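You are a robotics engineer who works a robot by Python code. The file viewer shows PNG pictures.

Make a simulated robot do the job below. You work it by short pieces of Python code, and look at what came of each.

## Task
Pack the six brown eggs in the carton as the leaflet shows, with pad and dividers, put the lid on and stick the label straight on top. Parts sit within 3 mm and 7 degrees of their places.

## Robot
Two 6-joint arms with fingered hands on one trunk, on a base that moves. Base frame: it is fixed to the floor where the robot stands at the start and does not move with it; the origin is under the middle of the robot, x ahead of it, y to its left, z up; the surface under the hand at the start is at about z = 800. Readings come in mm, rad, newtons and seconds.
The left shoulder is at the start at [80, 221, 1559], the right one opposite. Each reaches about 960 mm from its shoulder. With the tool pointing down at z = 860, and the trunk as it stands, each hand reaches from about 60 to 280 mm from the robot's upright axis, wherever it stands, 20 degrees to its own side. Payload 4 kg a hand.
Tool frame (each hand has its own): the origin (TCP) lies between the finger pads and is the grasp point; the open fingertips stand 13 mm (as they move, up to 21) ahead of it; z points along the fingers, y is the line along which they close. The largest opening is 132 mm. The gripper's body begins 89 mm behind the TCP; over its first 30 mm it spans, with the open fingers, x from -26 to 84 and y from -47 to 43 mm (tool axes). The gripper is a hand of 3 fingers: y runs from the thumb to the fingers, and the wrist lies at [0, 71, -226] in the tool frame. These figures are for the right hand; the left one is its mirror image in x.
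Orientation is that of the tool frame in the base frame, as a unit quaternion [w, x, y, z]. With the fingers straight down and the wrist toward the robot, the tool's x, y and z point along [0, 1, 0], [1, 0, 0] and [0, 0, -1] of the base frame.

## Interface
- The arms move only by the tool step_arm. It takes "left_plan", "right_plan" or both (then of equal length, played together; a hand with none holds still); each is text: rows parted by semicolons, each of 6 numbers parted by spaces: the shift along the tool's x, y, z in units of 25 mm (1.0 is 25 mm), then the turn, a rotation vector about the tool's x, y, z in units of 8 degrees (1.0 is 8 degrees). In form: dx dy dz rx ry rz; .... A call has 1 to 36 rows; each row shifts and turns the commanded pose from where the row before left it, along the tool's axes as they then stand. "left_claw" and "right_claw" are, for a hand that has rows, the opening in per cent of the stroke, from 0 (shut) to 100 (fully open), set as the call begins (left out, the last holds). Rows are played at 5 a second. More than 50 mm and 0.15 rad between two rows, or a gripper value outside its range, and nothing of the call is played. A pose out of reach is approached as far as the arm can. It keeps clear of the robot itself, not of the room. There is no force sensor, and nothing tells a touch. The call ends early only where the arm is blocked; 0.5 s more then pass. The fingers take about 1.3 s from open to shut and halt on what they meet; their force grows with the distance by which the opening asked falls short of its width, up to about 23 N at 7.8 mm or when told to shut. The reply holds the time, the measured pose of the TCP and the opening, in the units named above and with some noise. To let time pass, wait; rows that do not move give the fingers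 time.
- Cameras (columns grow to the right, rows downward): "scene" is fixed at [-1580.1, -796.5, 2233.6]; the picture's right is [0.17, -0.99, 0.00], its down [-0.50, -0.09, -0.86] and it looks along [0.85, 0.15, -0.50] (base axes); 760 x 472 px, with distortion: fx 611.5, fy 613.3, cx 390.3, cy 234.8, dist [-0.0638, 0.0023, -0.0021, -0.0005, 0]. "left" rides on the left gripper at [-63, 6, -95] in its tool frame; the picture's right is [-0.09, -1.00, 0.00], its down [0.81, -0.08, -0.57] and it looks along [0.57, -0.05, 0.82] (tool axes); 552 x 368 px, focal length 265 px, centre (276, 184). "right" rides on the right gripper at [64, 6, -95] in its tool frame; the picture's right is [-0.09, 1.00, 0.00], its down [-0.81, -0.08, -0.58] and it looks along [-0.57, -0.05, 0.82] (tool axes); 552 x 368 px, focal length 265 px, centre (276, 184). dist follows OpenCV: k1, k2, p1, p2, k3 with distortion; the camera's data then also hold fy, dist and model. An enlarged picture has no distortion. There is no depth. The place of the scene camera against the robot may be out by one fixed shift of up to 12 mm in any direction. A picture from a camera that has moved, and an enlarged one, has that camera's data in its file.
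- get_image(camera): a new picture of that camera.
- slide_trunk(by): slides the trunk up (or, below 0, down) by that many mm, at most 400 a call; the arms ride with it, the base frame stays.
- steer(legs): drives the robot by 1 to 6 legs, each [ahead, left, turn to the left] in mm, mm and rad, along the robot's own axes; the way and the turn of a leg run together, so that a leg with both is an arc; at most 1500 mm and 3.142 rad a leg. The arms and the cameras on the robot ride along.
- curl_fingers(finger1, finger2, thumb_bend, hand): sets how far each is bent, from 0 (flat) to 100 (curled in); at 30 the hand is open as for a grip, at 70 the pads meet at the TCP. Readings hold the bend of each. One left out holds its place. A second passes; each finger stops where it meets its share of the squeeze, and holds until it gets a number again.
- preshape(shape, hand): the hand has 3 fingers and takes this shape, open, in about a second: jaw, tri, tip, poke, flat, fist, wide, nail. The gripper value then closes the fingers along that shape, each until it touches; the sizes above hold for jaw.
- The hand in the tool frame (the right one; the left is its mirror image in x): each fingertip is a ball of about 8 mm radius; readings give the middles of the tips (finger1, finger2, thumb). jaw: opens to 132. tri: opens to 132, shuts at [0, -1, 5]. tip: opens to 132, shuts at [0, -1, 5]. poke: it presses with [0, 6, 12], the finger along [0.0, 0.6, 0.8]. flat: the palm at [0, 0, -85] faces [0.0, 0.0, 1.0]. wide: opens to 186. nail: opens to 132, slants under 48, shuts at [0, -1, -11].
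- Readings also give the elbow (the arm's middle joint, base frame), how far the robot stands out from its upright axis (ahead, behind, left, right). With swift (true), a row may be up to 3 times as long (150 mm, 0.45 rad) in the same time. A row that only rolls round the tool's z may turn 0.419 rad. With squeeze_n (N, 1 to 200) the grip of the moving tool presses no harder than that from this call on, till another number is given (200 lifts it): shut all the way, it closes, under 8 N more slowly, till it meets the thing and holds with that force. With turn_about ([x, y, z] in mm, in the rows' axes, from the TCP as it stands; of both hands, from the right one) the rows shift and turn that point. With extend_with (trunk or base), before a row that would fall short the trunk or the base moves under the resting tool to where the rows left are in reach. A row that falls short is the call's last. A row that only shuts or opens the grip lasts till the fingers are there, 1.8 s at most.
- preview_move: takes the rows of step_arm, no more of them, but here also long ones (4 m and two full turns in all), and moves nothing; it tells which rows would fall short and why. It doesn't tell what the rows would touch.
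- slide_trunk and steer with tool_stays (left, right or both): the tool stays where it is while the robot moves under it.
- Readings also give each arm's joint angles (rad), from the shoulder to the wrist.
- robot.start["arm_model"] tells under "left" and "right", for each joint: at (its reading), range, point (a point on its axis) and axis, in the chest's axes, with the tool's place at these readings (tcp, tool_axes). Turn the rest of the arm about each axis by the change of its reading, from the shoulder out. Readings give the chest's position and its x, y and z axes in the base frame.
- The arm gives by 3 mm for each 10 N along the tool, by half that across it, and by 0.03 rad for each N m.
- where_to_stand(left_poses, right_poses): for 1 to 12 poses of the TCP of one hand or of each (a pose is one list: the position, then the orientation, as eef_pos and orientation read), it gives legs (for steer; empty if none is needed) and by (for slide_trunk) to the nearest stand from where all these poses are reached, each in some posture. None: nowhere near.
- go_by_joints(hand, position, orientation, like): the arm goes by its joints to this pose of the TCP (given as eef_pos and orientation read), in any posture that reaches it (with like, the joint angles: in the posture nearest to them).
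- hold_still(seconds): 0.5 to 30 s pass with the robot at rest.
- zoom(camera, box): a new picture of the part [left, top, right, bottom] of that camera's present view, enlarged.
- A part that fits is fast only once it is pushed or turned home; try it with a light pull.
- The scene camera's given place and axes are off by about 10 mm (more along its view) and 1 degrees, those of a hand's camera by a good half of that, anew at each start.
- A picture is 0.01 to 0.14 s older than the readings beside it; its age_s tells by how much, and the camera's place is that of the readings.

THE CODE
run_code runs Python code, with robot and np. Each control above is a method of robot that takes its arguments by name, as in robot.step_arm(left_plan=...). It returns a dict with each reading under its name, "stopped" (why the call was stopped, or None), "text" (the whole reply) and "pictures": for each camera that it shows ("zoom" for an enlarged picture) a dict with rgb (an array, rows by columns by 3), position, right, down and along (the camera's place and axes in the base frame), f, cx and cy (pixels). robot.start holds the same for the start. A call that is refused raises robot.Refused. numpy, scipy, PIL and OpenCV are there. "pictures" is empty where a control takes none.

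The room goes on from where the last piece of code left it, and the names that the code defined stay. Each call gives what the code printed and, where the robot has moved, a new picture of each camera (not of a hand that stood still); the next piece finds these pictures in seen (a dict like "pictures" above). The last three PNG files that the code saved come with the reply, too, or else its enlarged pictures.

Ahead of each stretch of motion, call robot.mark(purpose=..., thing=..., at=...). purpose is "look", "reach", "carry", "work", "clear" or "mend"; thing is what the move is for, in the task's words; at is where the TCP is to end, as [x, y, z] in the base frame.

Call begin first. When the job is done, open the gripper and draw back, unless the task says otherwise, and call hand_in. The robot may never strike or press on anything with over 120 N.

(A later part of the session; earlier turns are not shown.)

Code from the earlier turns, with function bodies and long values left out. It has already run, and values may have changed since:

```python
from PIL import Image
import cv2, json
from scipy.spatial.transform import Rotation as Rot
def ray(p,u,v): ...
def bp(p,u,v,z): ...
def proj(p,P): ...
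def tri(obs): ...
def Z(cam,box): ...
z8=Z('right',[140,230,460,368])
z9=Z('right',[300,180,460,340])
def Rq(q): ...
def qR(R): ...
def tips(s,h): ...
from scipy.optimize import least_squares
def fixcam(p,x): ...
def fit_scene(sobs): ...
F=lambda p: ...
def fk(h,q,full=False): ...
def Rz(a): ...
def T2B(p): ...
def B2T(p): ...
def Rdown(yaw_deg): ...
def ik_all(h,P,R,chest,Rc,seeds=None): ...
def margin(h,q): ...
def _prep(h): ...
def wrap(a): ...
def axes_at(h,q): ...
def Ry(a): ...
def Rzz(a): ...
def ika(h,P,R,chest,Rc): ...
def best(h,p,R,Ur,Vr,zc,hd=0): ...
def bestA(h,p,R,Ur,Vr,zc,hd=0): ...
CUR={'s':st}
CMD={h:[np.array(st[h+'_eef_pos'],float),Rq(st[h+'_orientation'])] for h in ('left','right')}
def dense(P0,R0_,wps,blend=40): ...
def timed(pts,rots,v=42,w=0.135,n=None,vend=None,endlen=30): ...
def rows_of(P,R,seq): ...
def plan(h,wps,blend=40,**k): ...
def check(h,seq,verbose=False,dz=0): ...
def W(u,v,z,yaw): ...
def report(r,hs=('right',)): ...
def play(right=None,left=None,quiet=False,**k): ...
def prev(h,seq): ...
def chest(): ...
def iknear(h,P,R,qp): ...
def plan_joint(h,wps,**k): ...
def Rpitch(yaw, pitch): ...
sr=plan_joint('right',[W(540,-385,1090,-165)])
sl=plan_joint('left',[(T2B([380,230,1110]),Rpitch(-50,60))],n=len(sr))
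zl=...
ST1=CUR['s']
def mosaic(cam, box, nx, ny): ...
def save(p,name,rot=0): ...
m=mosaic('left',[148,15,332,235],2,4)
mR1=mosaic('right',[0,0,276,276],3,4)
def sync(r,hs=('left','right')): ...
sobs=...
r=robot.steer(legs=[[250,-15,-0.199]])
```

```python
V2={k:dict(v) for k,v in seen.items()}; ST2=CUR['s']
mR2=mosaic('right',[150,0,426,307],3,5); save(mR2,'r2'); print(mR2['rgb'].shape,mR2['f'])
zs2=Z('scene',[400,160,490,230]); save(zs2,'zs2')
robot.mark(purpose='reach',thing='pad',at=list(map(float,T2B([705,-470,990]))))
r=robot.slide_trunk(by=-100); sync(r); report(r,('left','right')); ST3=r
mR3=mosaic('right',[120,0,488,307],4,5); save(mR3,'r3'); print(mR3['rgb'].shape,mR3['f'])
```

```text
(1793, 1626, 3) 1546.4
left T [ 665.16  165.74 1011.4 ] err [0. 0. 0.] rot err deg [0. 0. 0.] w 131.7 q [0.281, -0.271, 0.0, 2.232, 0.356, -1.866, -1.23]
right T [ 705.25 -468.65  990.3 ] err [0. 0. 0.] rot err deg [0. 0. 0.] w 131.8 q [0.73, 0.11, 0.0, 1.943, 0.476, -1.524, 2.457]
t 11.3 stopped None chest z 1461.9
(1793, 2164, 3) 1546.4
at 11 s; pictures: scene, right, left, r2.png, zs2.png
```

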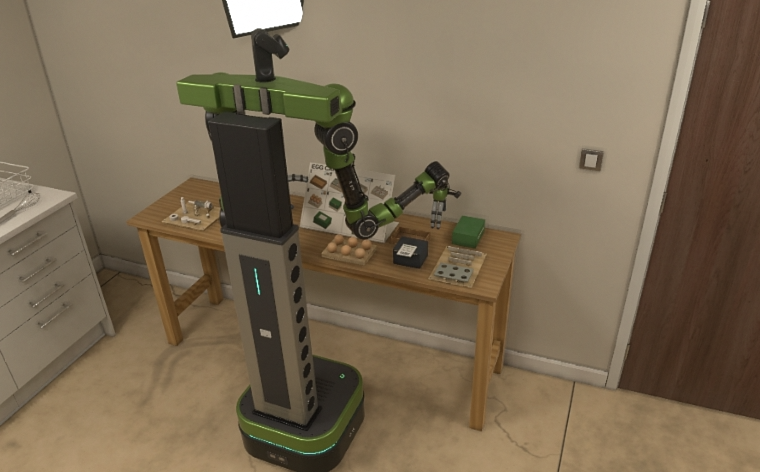

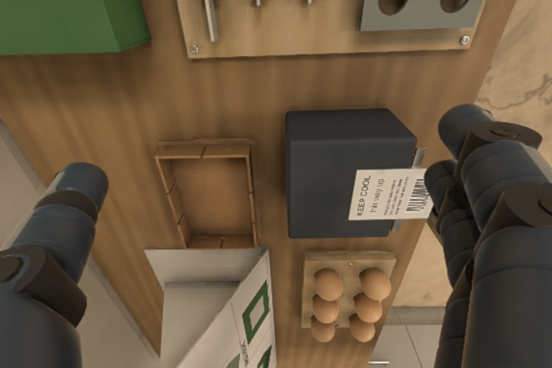

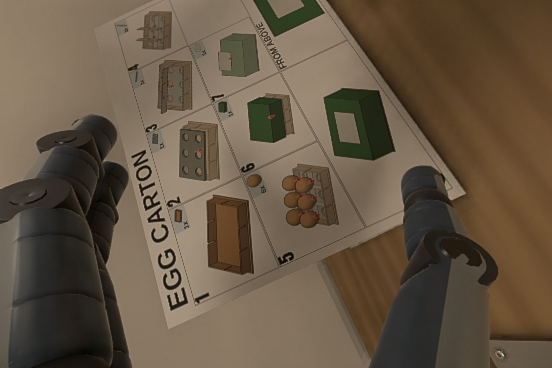

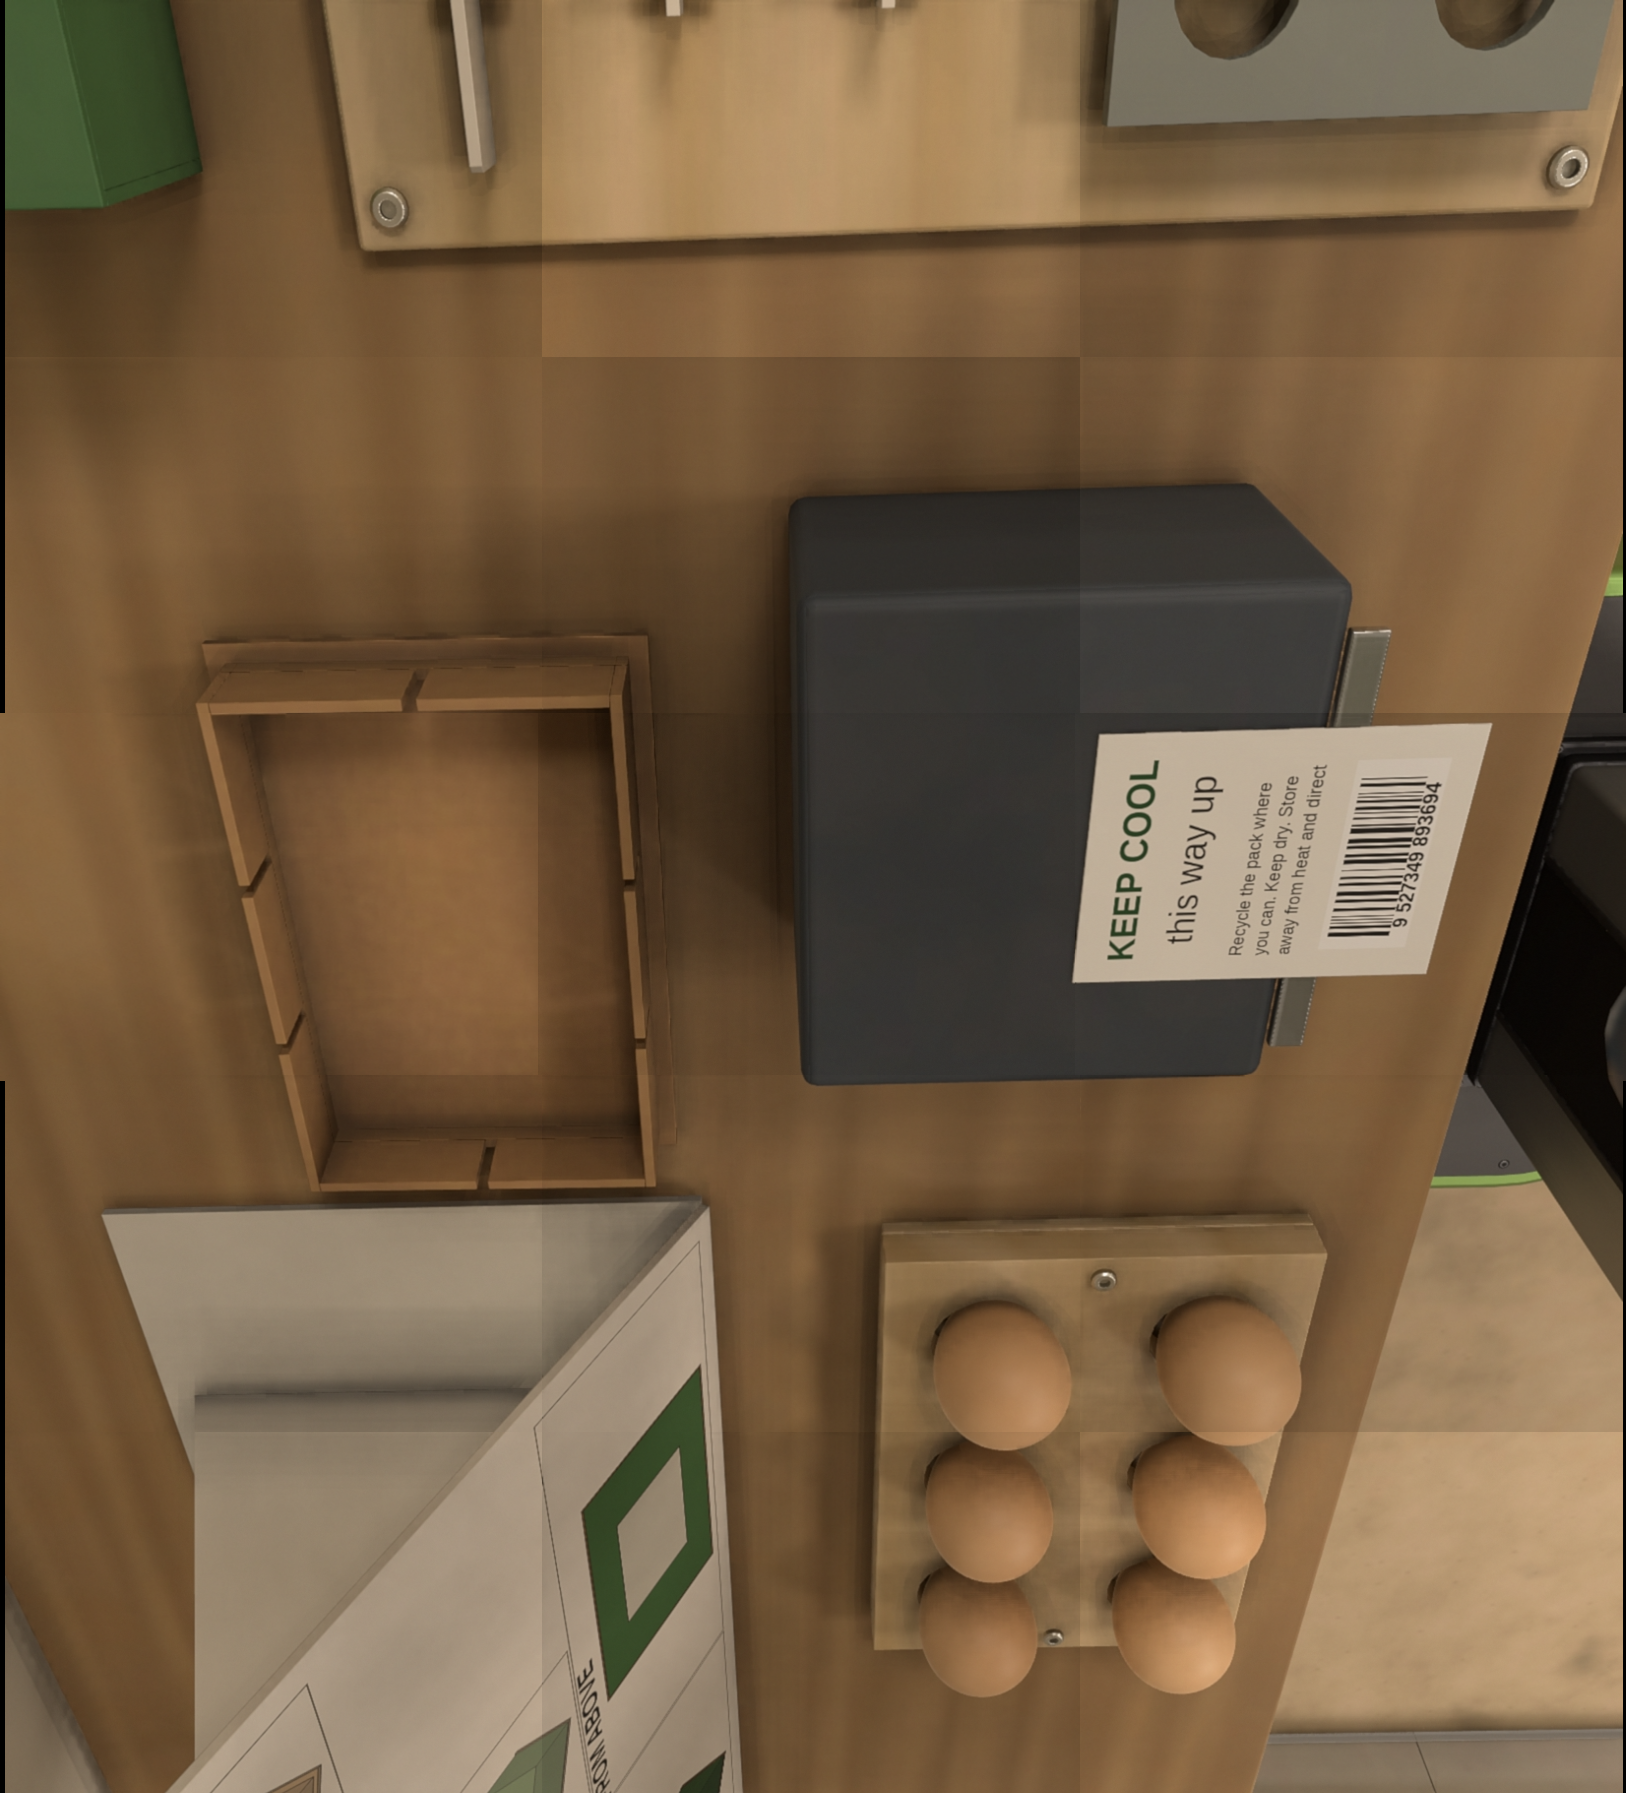

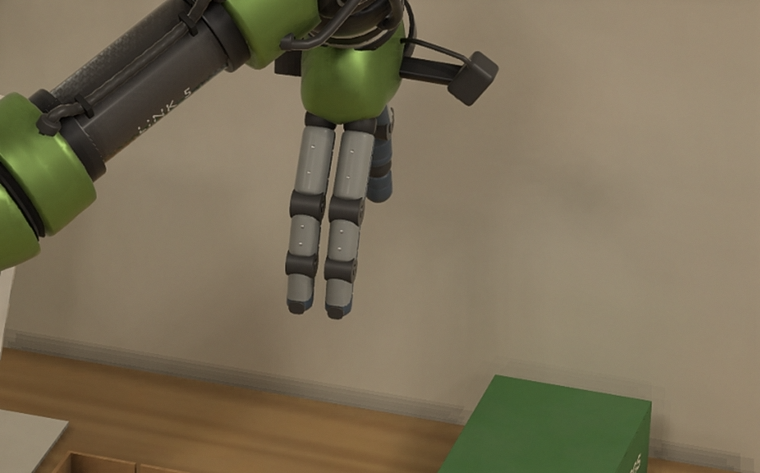

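View /workdir/runs/start0/r3.png

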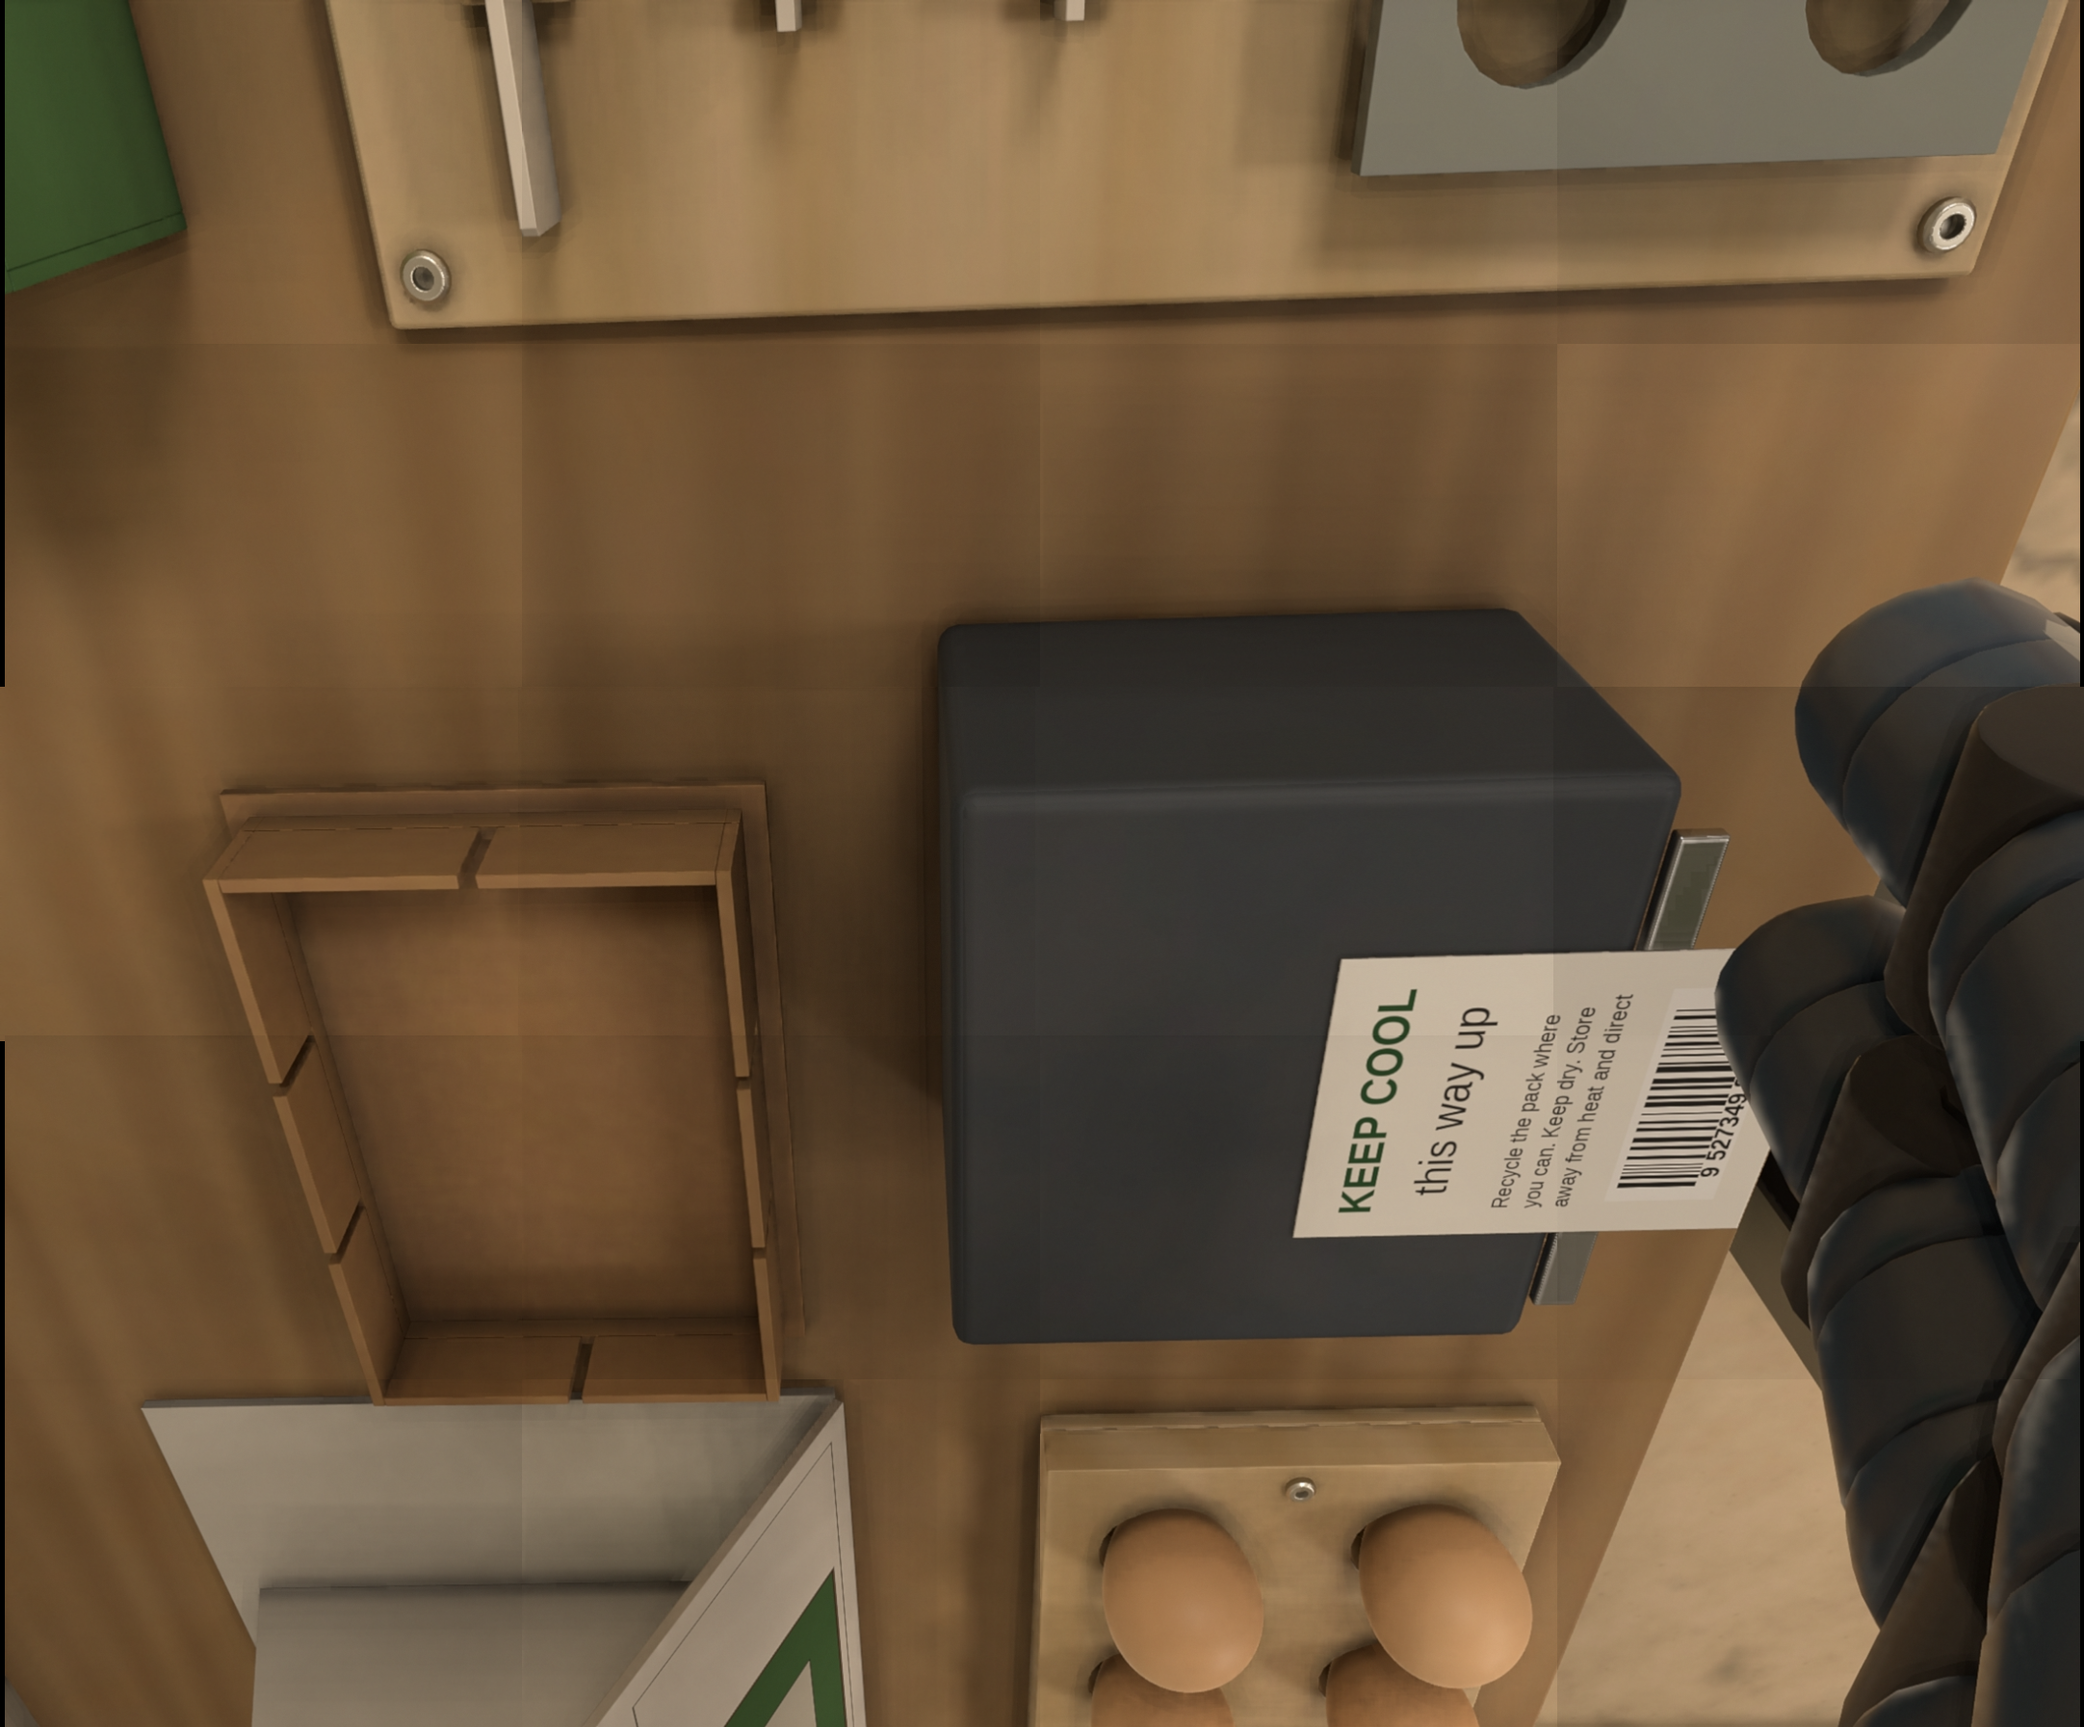

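```python
def camR(p): 
    M=np.array([p['right'],p['down'],p['along']],float).T; u,s,vt=np.linalg.svd(M); return u@vt
def mount(p,x,e=None):
    q=dict(p);C=camR(p); pos=np.array(p['position'],float)+C@x[3:6]; C=C@Rot.from_rotvec(x[:3]).as_matrix()
    if e is not None: C=Rot.from_rotvec(e[:3]).as_matrix()@C; pos=pos+e[3:6]
    q.update(right=C[:,0],down=C[:,1],along=C[:,2],position=pos); return q
k3=2164/2100
PICS={'1':mR1,'2':mR2,'3':mR3,'z8':z8,'z9':z9}; GROUP={'1':'1','2':'2','3':'3','z8':'0','z9':'0'}
OBS={'cNR':{'1':(540,84),'2':(623,695),'3':(737,877),'z9':(139,297)},'cNL':{'1':(651,732),'2':(655,1186),'3':(786,1411)},'cFL':{'1':(250,668),'2':(312,1190),'3':(377,1415)},'cFR':{'2':(197,703),'3':(205,887),'z9':(299,307)},
'lFR':{'1':(972,160),'2':(1099,734),'3':(1352,966),'z8':(180,329)},'lFL':{'1':(984,488),'2':(1073,982),'3':(1303,1247),'z8':(183,286)},'lNL':{'1':(1365,550),'2':(1426,973),'z8':(55,280)},'lNR':{'1':(1403,240),'2':(1492,723),'z8':(65,325)},
's1':{'1':(1162,934),'2':(1103,1280),'3':(1311,1502),'z8':(140,52)},'s2':{'1':(1143,1337),'2':(1054,1638)},'bs1':{'2':(389,208),'3':(428,279),'z9':(166,347)},'bs2':{'2':(1569,167),'3':(1965,227)},
'epFR':{'1':(932,877),'2':(884,1262),'3':(1056,1481),'z8':(261,69)},'epNR':{'1':(1391,940),'2':(1327,1253),'3':(1573,1473)},'lfF':{'1':(54,686),'2':(102,1215),'3':(143,1418)},
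'fFR':{'2':(203,643),'3':(222,800)},'fNR':{'1':(621,55),'2':(648,637),'3':(771,791)},'fNL':{'1':(716,709),'z9':(189,80)},'padFL':{'2':(1108,126),'3':(1371,177)},'padNL':{'2':(1588,109),'3':(2011,154)},'lfC':{'1':(756,792),'2':(710,1208),'3':(850,1412),'z9':(182,47)}}
for o in OBS.values():
    if '3' in o: o['3']=tuple(np.array(o['3'])*k3)
EXTRA=[]
def BA(verbose=True):
    global XM,PT,EG
    names=list(OBS);gs=sorted(set(GROUP.values()))
    X0=[tri([(PICS[k],*uv) for k,uv in OBS[n].items()])[0] for n in names]
    def unpack(x): return x[:6],dict(zip(gs,x[6:6+6*len(gs)].reshape(-1,6))),dict(zip(names,x[6+6*len(gs):].reshape(-1,3)))
    def f(x):
        xm,eg,pt=unpack(x); cams={k:mount(p,xm,eg[GROUP[k]]) for k,p in PICS.items()}
        r=[(proj(cams[k],pt[n])-uv)/(1.5 if PICS[k]['f']>1000 else 1.0) for n in names for k,uv in OBS[n].items()]
        ex=[g(xm,pt,cams) for g in EXTRA]
        return np.concatenate([np.ravel(r),xm[:3]/0.01,xm[3:]/4]+[np.r_[e[:3]/0.0015,e[3:]/0.4] for e in eg.values()]+[np.ravel(e) for e in ex])
    s=least_squares(f,np.r_[np.zeros(6+6*len(gs)),np.ravel(X0)],loss='soft_l1',x_scale='jac')
    XM,EG,PT=unpack(s.x); cov=np.linalg.inv(s.jac.T@s.jac); sd=np.sqrt(np.diag(cov))
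    print('mount deg',np.degrees(XM[:3]),'mm',XM[3:],'sd',np.degrees(sd[:3]),sd[3:6])
    for g,e in EG.items(): print(g,np.degrees(e[:3]),e[3:])
    if verbose:
        for n in names: print(n,B2T(PT[n]),{k:round(float(np.linalg.norm(proj(mount(PICS[k],XM,EG[GROUP[k]]),PT[n])-uv)),1) for k,uv in OBS[n].items()})
BA()
```

```text
mount deg [-0.59  0.11 -0.02] mm [4.46 7.36 2.97] sd [0.15 0.16 0.17] [1.06 3.92 5.3 ]
0 [ 0.01 -0.01  0.02] [ 0.01 -0.03 -0.11]
1 [ 0.02 -0.08 -0.  ] [ 0.03 -0.04  0.21]
2 [ 0.08  0.02 -0.  ] [-0.02  0.42 -0.03]
3 [-0.06  0.03 -0.01] [-0.02 -0.28 -0.05]
cNR [ 729.45 -390.07  842.55] {'1': 0.3, '2': 0.2, '3': 0.6, 'z9': 0.4}
cNL [ 730.24 -242.43  843.55] {'1': 0.6, '2': 0.6, '3': 1.1}
cFL [ 829.62 -243.53  843.62] {'1': 0.3, '2': 0.5, '3': 0.6}
cFR [ 829.14 -390.58  842.93] {'2': 0.6, '3': 0.7, 'z9': 0.4}
lFR [ 628.34 -398.22  889.94] {'1': 0.3, '2': 0.3, '3': 0.5, 'z8': 0.7}
lFL [ 627.9  -338.38  889.98] {'1': 0.2, '2': 0.6, '3': 0.2, 'z8': 1.0}
lNL [ 548.37 -338.96  890.2 ] {'1': 0.6, '2': 0.4, 'z8': 0.4}
lNR [ 548.8  -398.72  890.59] {'1': 0.4, '2': 0.8, 'z8': 1.1}
s1 [ 594.71 -195.23  836.27] {'1': 0.3, '2': 0.9, '3': 0.3, 'z8': 0.8}
s2 [593.78 -14.84 838.47] {'1': 0.1, '2': 0.1}
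bs1 [ 772.19 -488.69  823.16] {'2': 0.3, '3': 0.3, 'z9': 0.1}
bs2 [ 529.31 -489.93  821.18] {'2': 0.4, '3': 0.3}
epFR [ 662.29 -202.1   833.67] {'1': 0.4, '2': 0.8, '3': 1.3, 'z8': 0.2}
epNR [ 527.14 -203.33  834.52] {'1': 0.6, '2': 0.2, '3': 0.3}
lfF [ 907.49 -213.38  817.39] {'1': 0.3, '2': 0.3, '3': 0.3}
fFR [ 833.44 -396.24  818.22] {'2': 0.0, '3': 0.0}
fNR [ 724.55 -394.94  817.1 ] {'1': 0.2, '2': 1.1, '3': 0.6}
fNL [ 725.85 -237.28  816.8 ] {'1': 0.7, 'z9': 0.6}
padFL [ 627.38 -500.42  834.15] {'2': 0.5, '3': 0.4}
padNL [ 534.26 -501.03  833.88] {'2': 0.1, '3': 0.0}
lfC [ 716.05 -214.32  820.39] {'1': 0.6, '2': 0.9, '3': 1.5, 'z9': 0.4}
at 11 s; pictures: none, as the robot has not moved
```

```python
def M_(p): return mount(p,XM)
def sphere_outline(p,C,rad,n=60):
    o=np.array(p['position']);d=C-o;D=np.linalg.norm(d);d/=D;a=np.cross(d,[0.3,0.5,0.8]);a/=np.linalg.norm(a);b=np.cross(d,a)
    t=np.linspace(0,2*np.pi,n);rr=rad*np.sqrt(1-(rad/D)**2);c=C-d*rad*rad/D
    return proj(p,c+rr*(np.cos(t)[:,None]*a+np.sin(t)[:,None]*b))
def draw(img,pts,col=(255,0,0),closed=False):
    cv2.polylines(img,[np.round(np.array(pts)*16).astype(np.int32)],closed,col,1,cv2.LINE_AA,4)
za=Z('right',[30,145,122,237]); zb=Z('right',[410,95,502,205])
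ims=[]
for p in (za,zb):
    im=p['rgb'].copy(); im=np.clip(im*1.6,0,255).astype(np.uint8)
    for t in tips(ST3,'right'):
        draw(im,sphere_outline(p,t,8),(255,0,0)); draw(im,sphere_outline(M_(p),t,8),(0,255,0))
    ims.append(im)
save(cv2.resize(np.hstack(ims),None,fx=1.6,fy=1.6),'tips'); print(ST3['right_fingertips'],za['rgb'].shape,za['f'])
```

```text
[[12.1, 74.1, 4.8], [-12.8, 74.4, 4.5], [-0.3, -75.1, 4.2]] (368, 552, 3) 1058.9
at 11 s; pictures: tips.png
```

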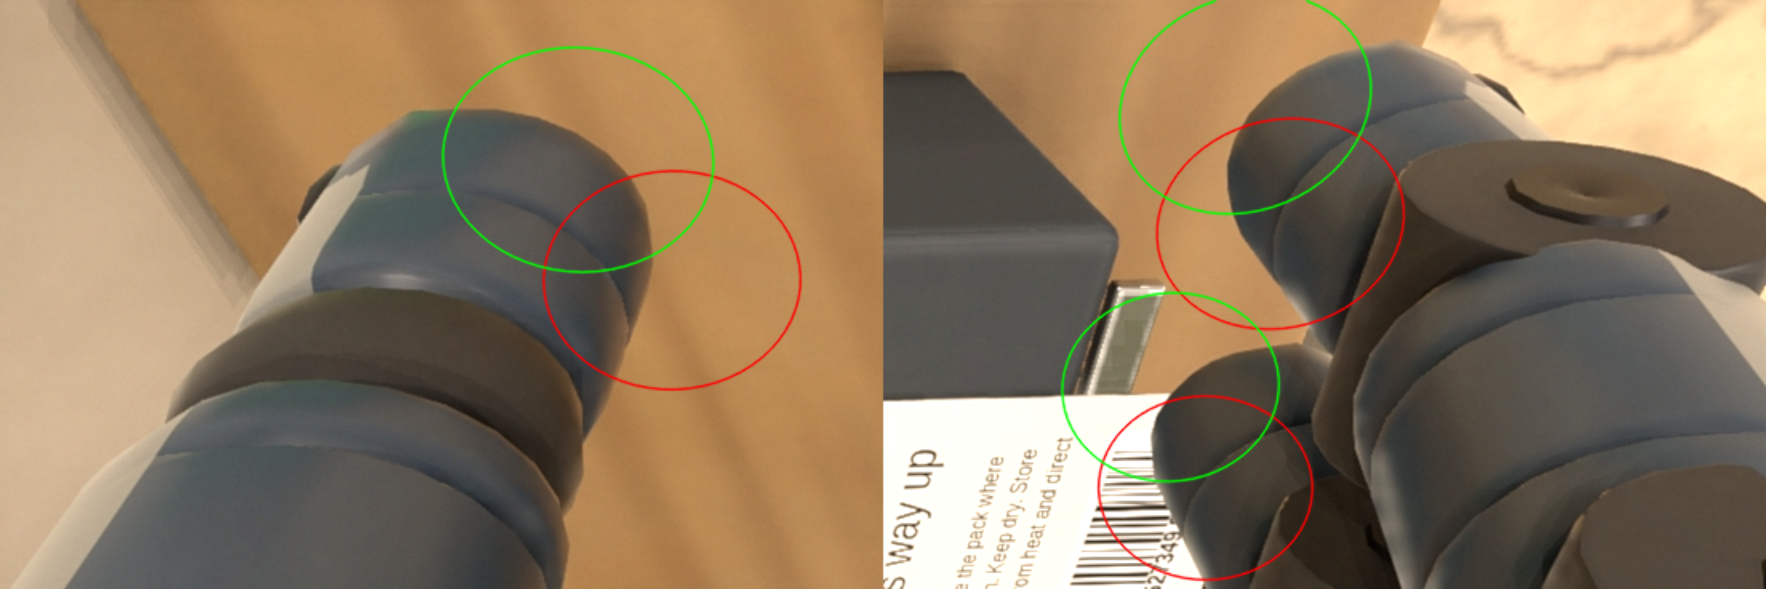

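```python
T3=tips(ST3,'right')
SIL=[(za,T3[2],[(u/1.6,v/1.6) for u,v in [(490,110),(560,128),(610,163),(640,205),(652,250)]]),
(zb,T3[0],[((u-883)/1.6,v/1.6) for u,v in [(1320,58),(1262,100),(1232,150),(1229,190),(1243,235)]]),
(zb,T3[1],[((u-883)/1.6,v/1.6) for u,v in [(1215,360),(1170,392),(1153,430),(1160,470)]])]
def sil_res(xm,pt=None,cams=None):
    r=[]
    for p,C,uvs in SIL:
        q=mount(p,xm)
        for u,v in uvs:
            o,d=ray(q,u,v); r.append((np.linalg.norm(np.cross(C-o,d))-8)/1.0)
    return np.array(r)
EXTRA=[sil_res]; BA(); print(sil_res(XM))
ims=[]
for p in (za,zb):
    im=p['rgb'].copy(); im=np.clip(im*1.6,0,255).astype(np.uint8)
    for t in T3: draw(im,sphere_outline(M_(p),t,8),(0,255,0))
    ims.append(im)
save(np.hstack(ims),'tips')
```

```text
mount deg [-0.45  0.41 -0.22] mm [ 2.18  1.66 13.54] sd [0.15 0.12 0.15] [0.59 0.55 0.69]
0 [-0.01 -0.03  0.08] [ 0.19  0.   -0.03]
1 [-0.02 -0.07 -0.04] [-0.15 -0.4   0.24]
2 [ 0.07  0.03 -0.  ] [ 0.07  1.05 -0.14]
3 [-0.02  0.05  0.  ] [-0.1  -0.09 -0.04]
cNR [ 730.1  -389.15  830.82] {'1': 0.2, '2': 0.1, '3': 0.7, 'z9': 0.7}
cNL [ 729.99 -241.93  831.59] {'1': 0.5, '2': 0.6, '3': 1.0}
cFL [ 829.11 -242.5   831.46] {'1': 0.5, '2': 0.5, '3': 0.6}
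cFR [ 829.43 -389.23  831.27] {'2': 0.4, '3': 0.6, 'z9': 0.5}
lFR [ 629.33 -397.61  878.11] {'1': 0.5, '2': 0.2, '3': 0.6, 'z8': 0.4}
lFL [ 628.55 -337.96  878.19] {'1': 0.1, '2': 0.6, '3': 0.1, 'z8': 0.6}
lNL [ 549.18 -338.9   878.42] {'1': 0.8, '2': 0.7, 'z8': 0.3}
lNR [ 549.87 -398.49  878.73] {'1': 0.8, '2': 0.8, 'z8': 0.6}
s1 [ 594.56 -195.9   824.79] {'1': 0.2, '2': 1.1, '3': 0.3, 'z8': 1.1}
s2 [592.66 -16.5  826.65] {'1': 0.3, '2': 0.4}
bs1 [ 773.37 -487.31  811.27] {'2': 0.3, '3': 0.2, 'z9': 0.0}
bs2 [ 530.89 -490.02  810.13] {'2': 0.4, '3': 0.3}
epFR [ 661.9  -202.43  822.1 ] {'1': 0.3, '2': 1.2, '3': 1.0, 'z8': 0.2}
epNR [ 527.28 -204.35  823.2 ] {'1': 0.5, '2': 0.2, '3': 0.3}
lfF [ 906.4  -212.22  805.2 ] {'1': 0.5, '2': 0.4, '3': 0.2}
fFR [ 833.89 -394.7   806.2 ] {'2': 0.0, '3': 0.0}
fNR [ 725.18 -394.11  805.47] {'1': 0.2, '2': 1.1, '3': 0.6}
fNL [ 725.38 -237.14  805.26] {'1': 0.9, 'z9': 0.8}
padFL [ 628.76 -499.84  822.37] {'2': 0.5, '3': 0.3}
padNL [ 535.9  -501.04  822.76] {'2': 0.1, '3': 0.0}
lfC [ 715.56 -214.34  808.78] {'1': 0.9, '2': 0.9, '3': 1.6, 'z9': 0.5}
[ 0.42  0.16  0.07  0.24  0.6  -0.67 -0.74 -0.5  -0.34  0.1   0.5   0.3  -0.17 -1.01]
at 11 s; pictures: tips.png
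```

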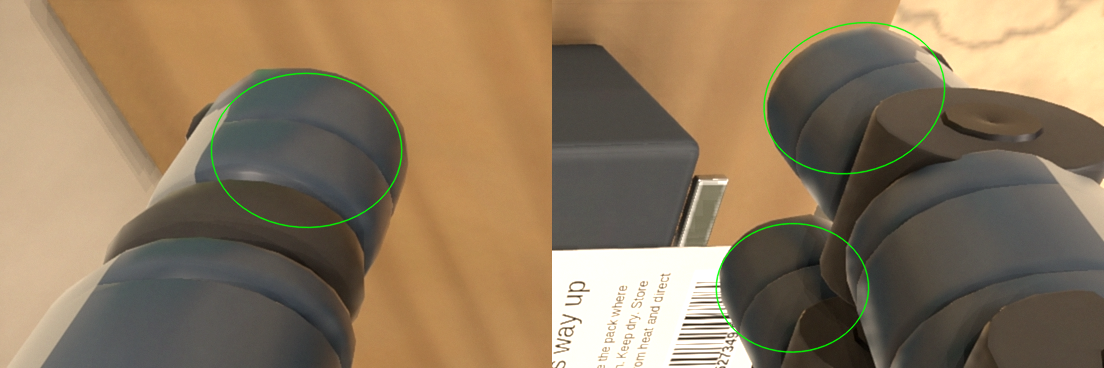

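```python
s=plan('right',[W(590,-585,940,-180)]); check('right',s)
robot.mark(purpose='reach',thing='pad',at=list(map(float,T2B([582,-571,825]))))
r=play(right=s); ST4=r
mR4=mosaic('right',[0,0,460,246],4,3); print(mR4['rgb'].shape,mR4['f']); 
def show(p,name,box=None,gain=1.0,scale=1.0):
    im=p['rgb'] if isinstance(p,dict) else p
    if box: im=im[box[1]:box[3],box[0]:box[2]]
    im=np.clip(im.astype(float)*gain,0,255).astype(np.uint8)
    if scale!=1: im=cv2.resize(im,None,fx=scale,fy=scale,interpolation=cv2.INTER_CUBIC if scale>1 else cv2.INTER_AREA)
    Image.fromarray(im).save(name+'.png')
show(mR4,'r4')
```

```text
right 6 rows; min margin 0.47 max step 0.09 end q [ 1.11  0.13  0.    1.76  0.61 -1.54  2.13]
right T [ 591.49 -586.46  939.9 ] err [ 1.49 -1.46 -0.1 ] rot err deg [-0.16 -0.02  0.12] w 131.8 q [1.115, 0.124, 0.0, 1.77, 0.616, -1.541, 2.122]
t 13.0 stopped None chest z 1461.9
(1104, 2082, 3) 1188.1
at 13 s; pictures: scene, right
```

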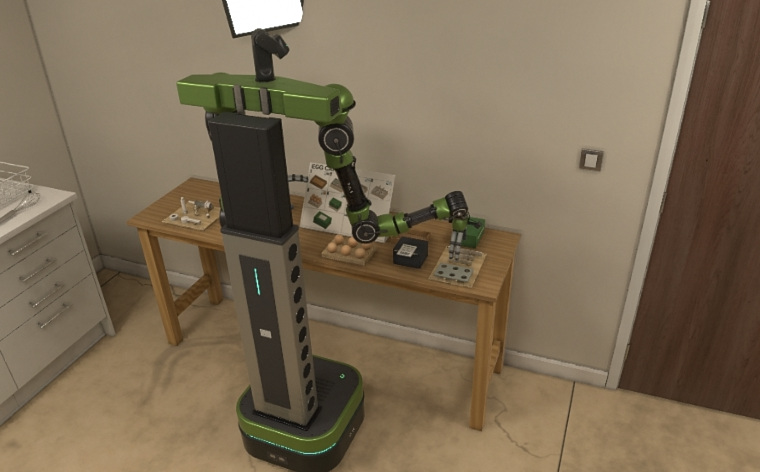

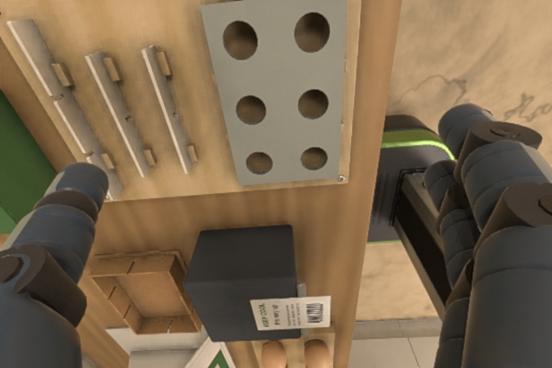

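```python
mR4=mosaic('right',[0,0,368,245],4,4); print(mR4['rgb'].shape,mR4['f'])
show(mR4,'r4a',(0,0,1200,1250)); show(mR4,'r4b',(1100,0,2200,1250))
mR4c=mosaic('right',[76,225,352,348],3,2); show(mR4c,'r4c')
zs4=Z('scene',[420,225,500,290])
```

```text
(1454, 2187, 3) 1571.3
at 13 s; pictures: r4a.png, r4b.png, r4c.png
```

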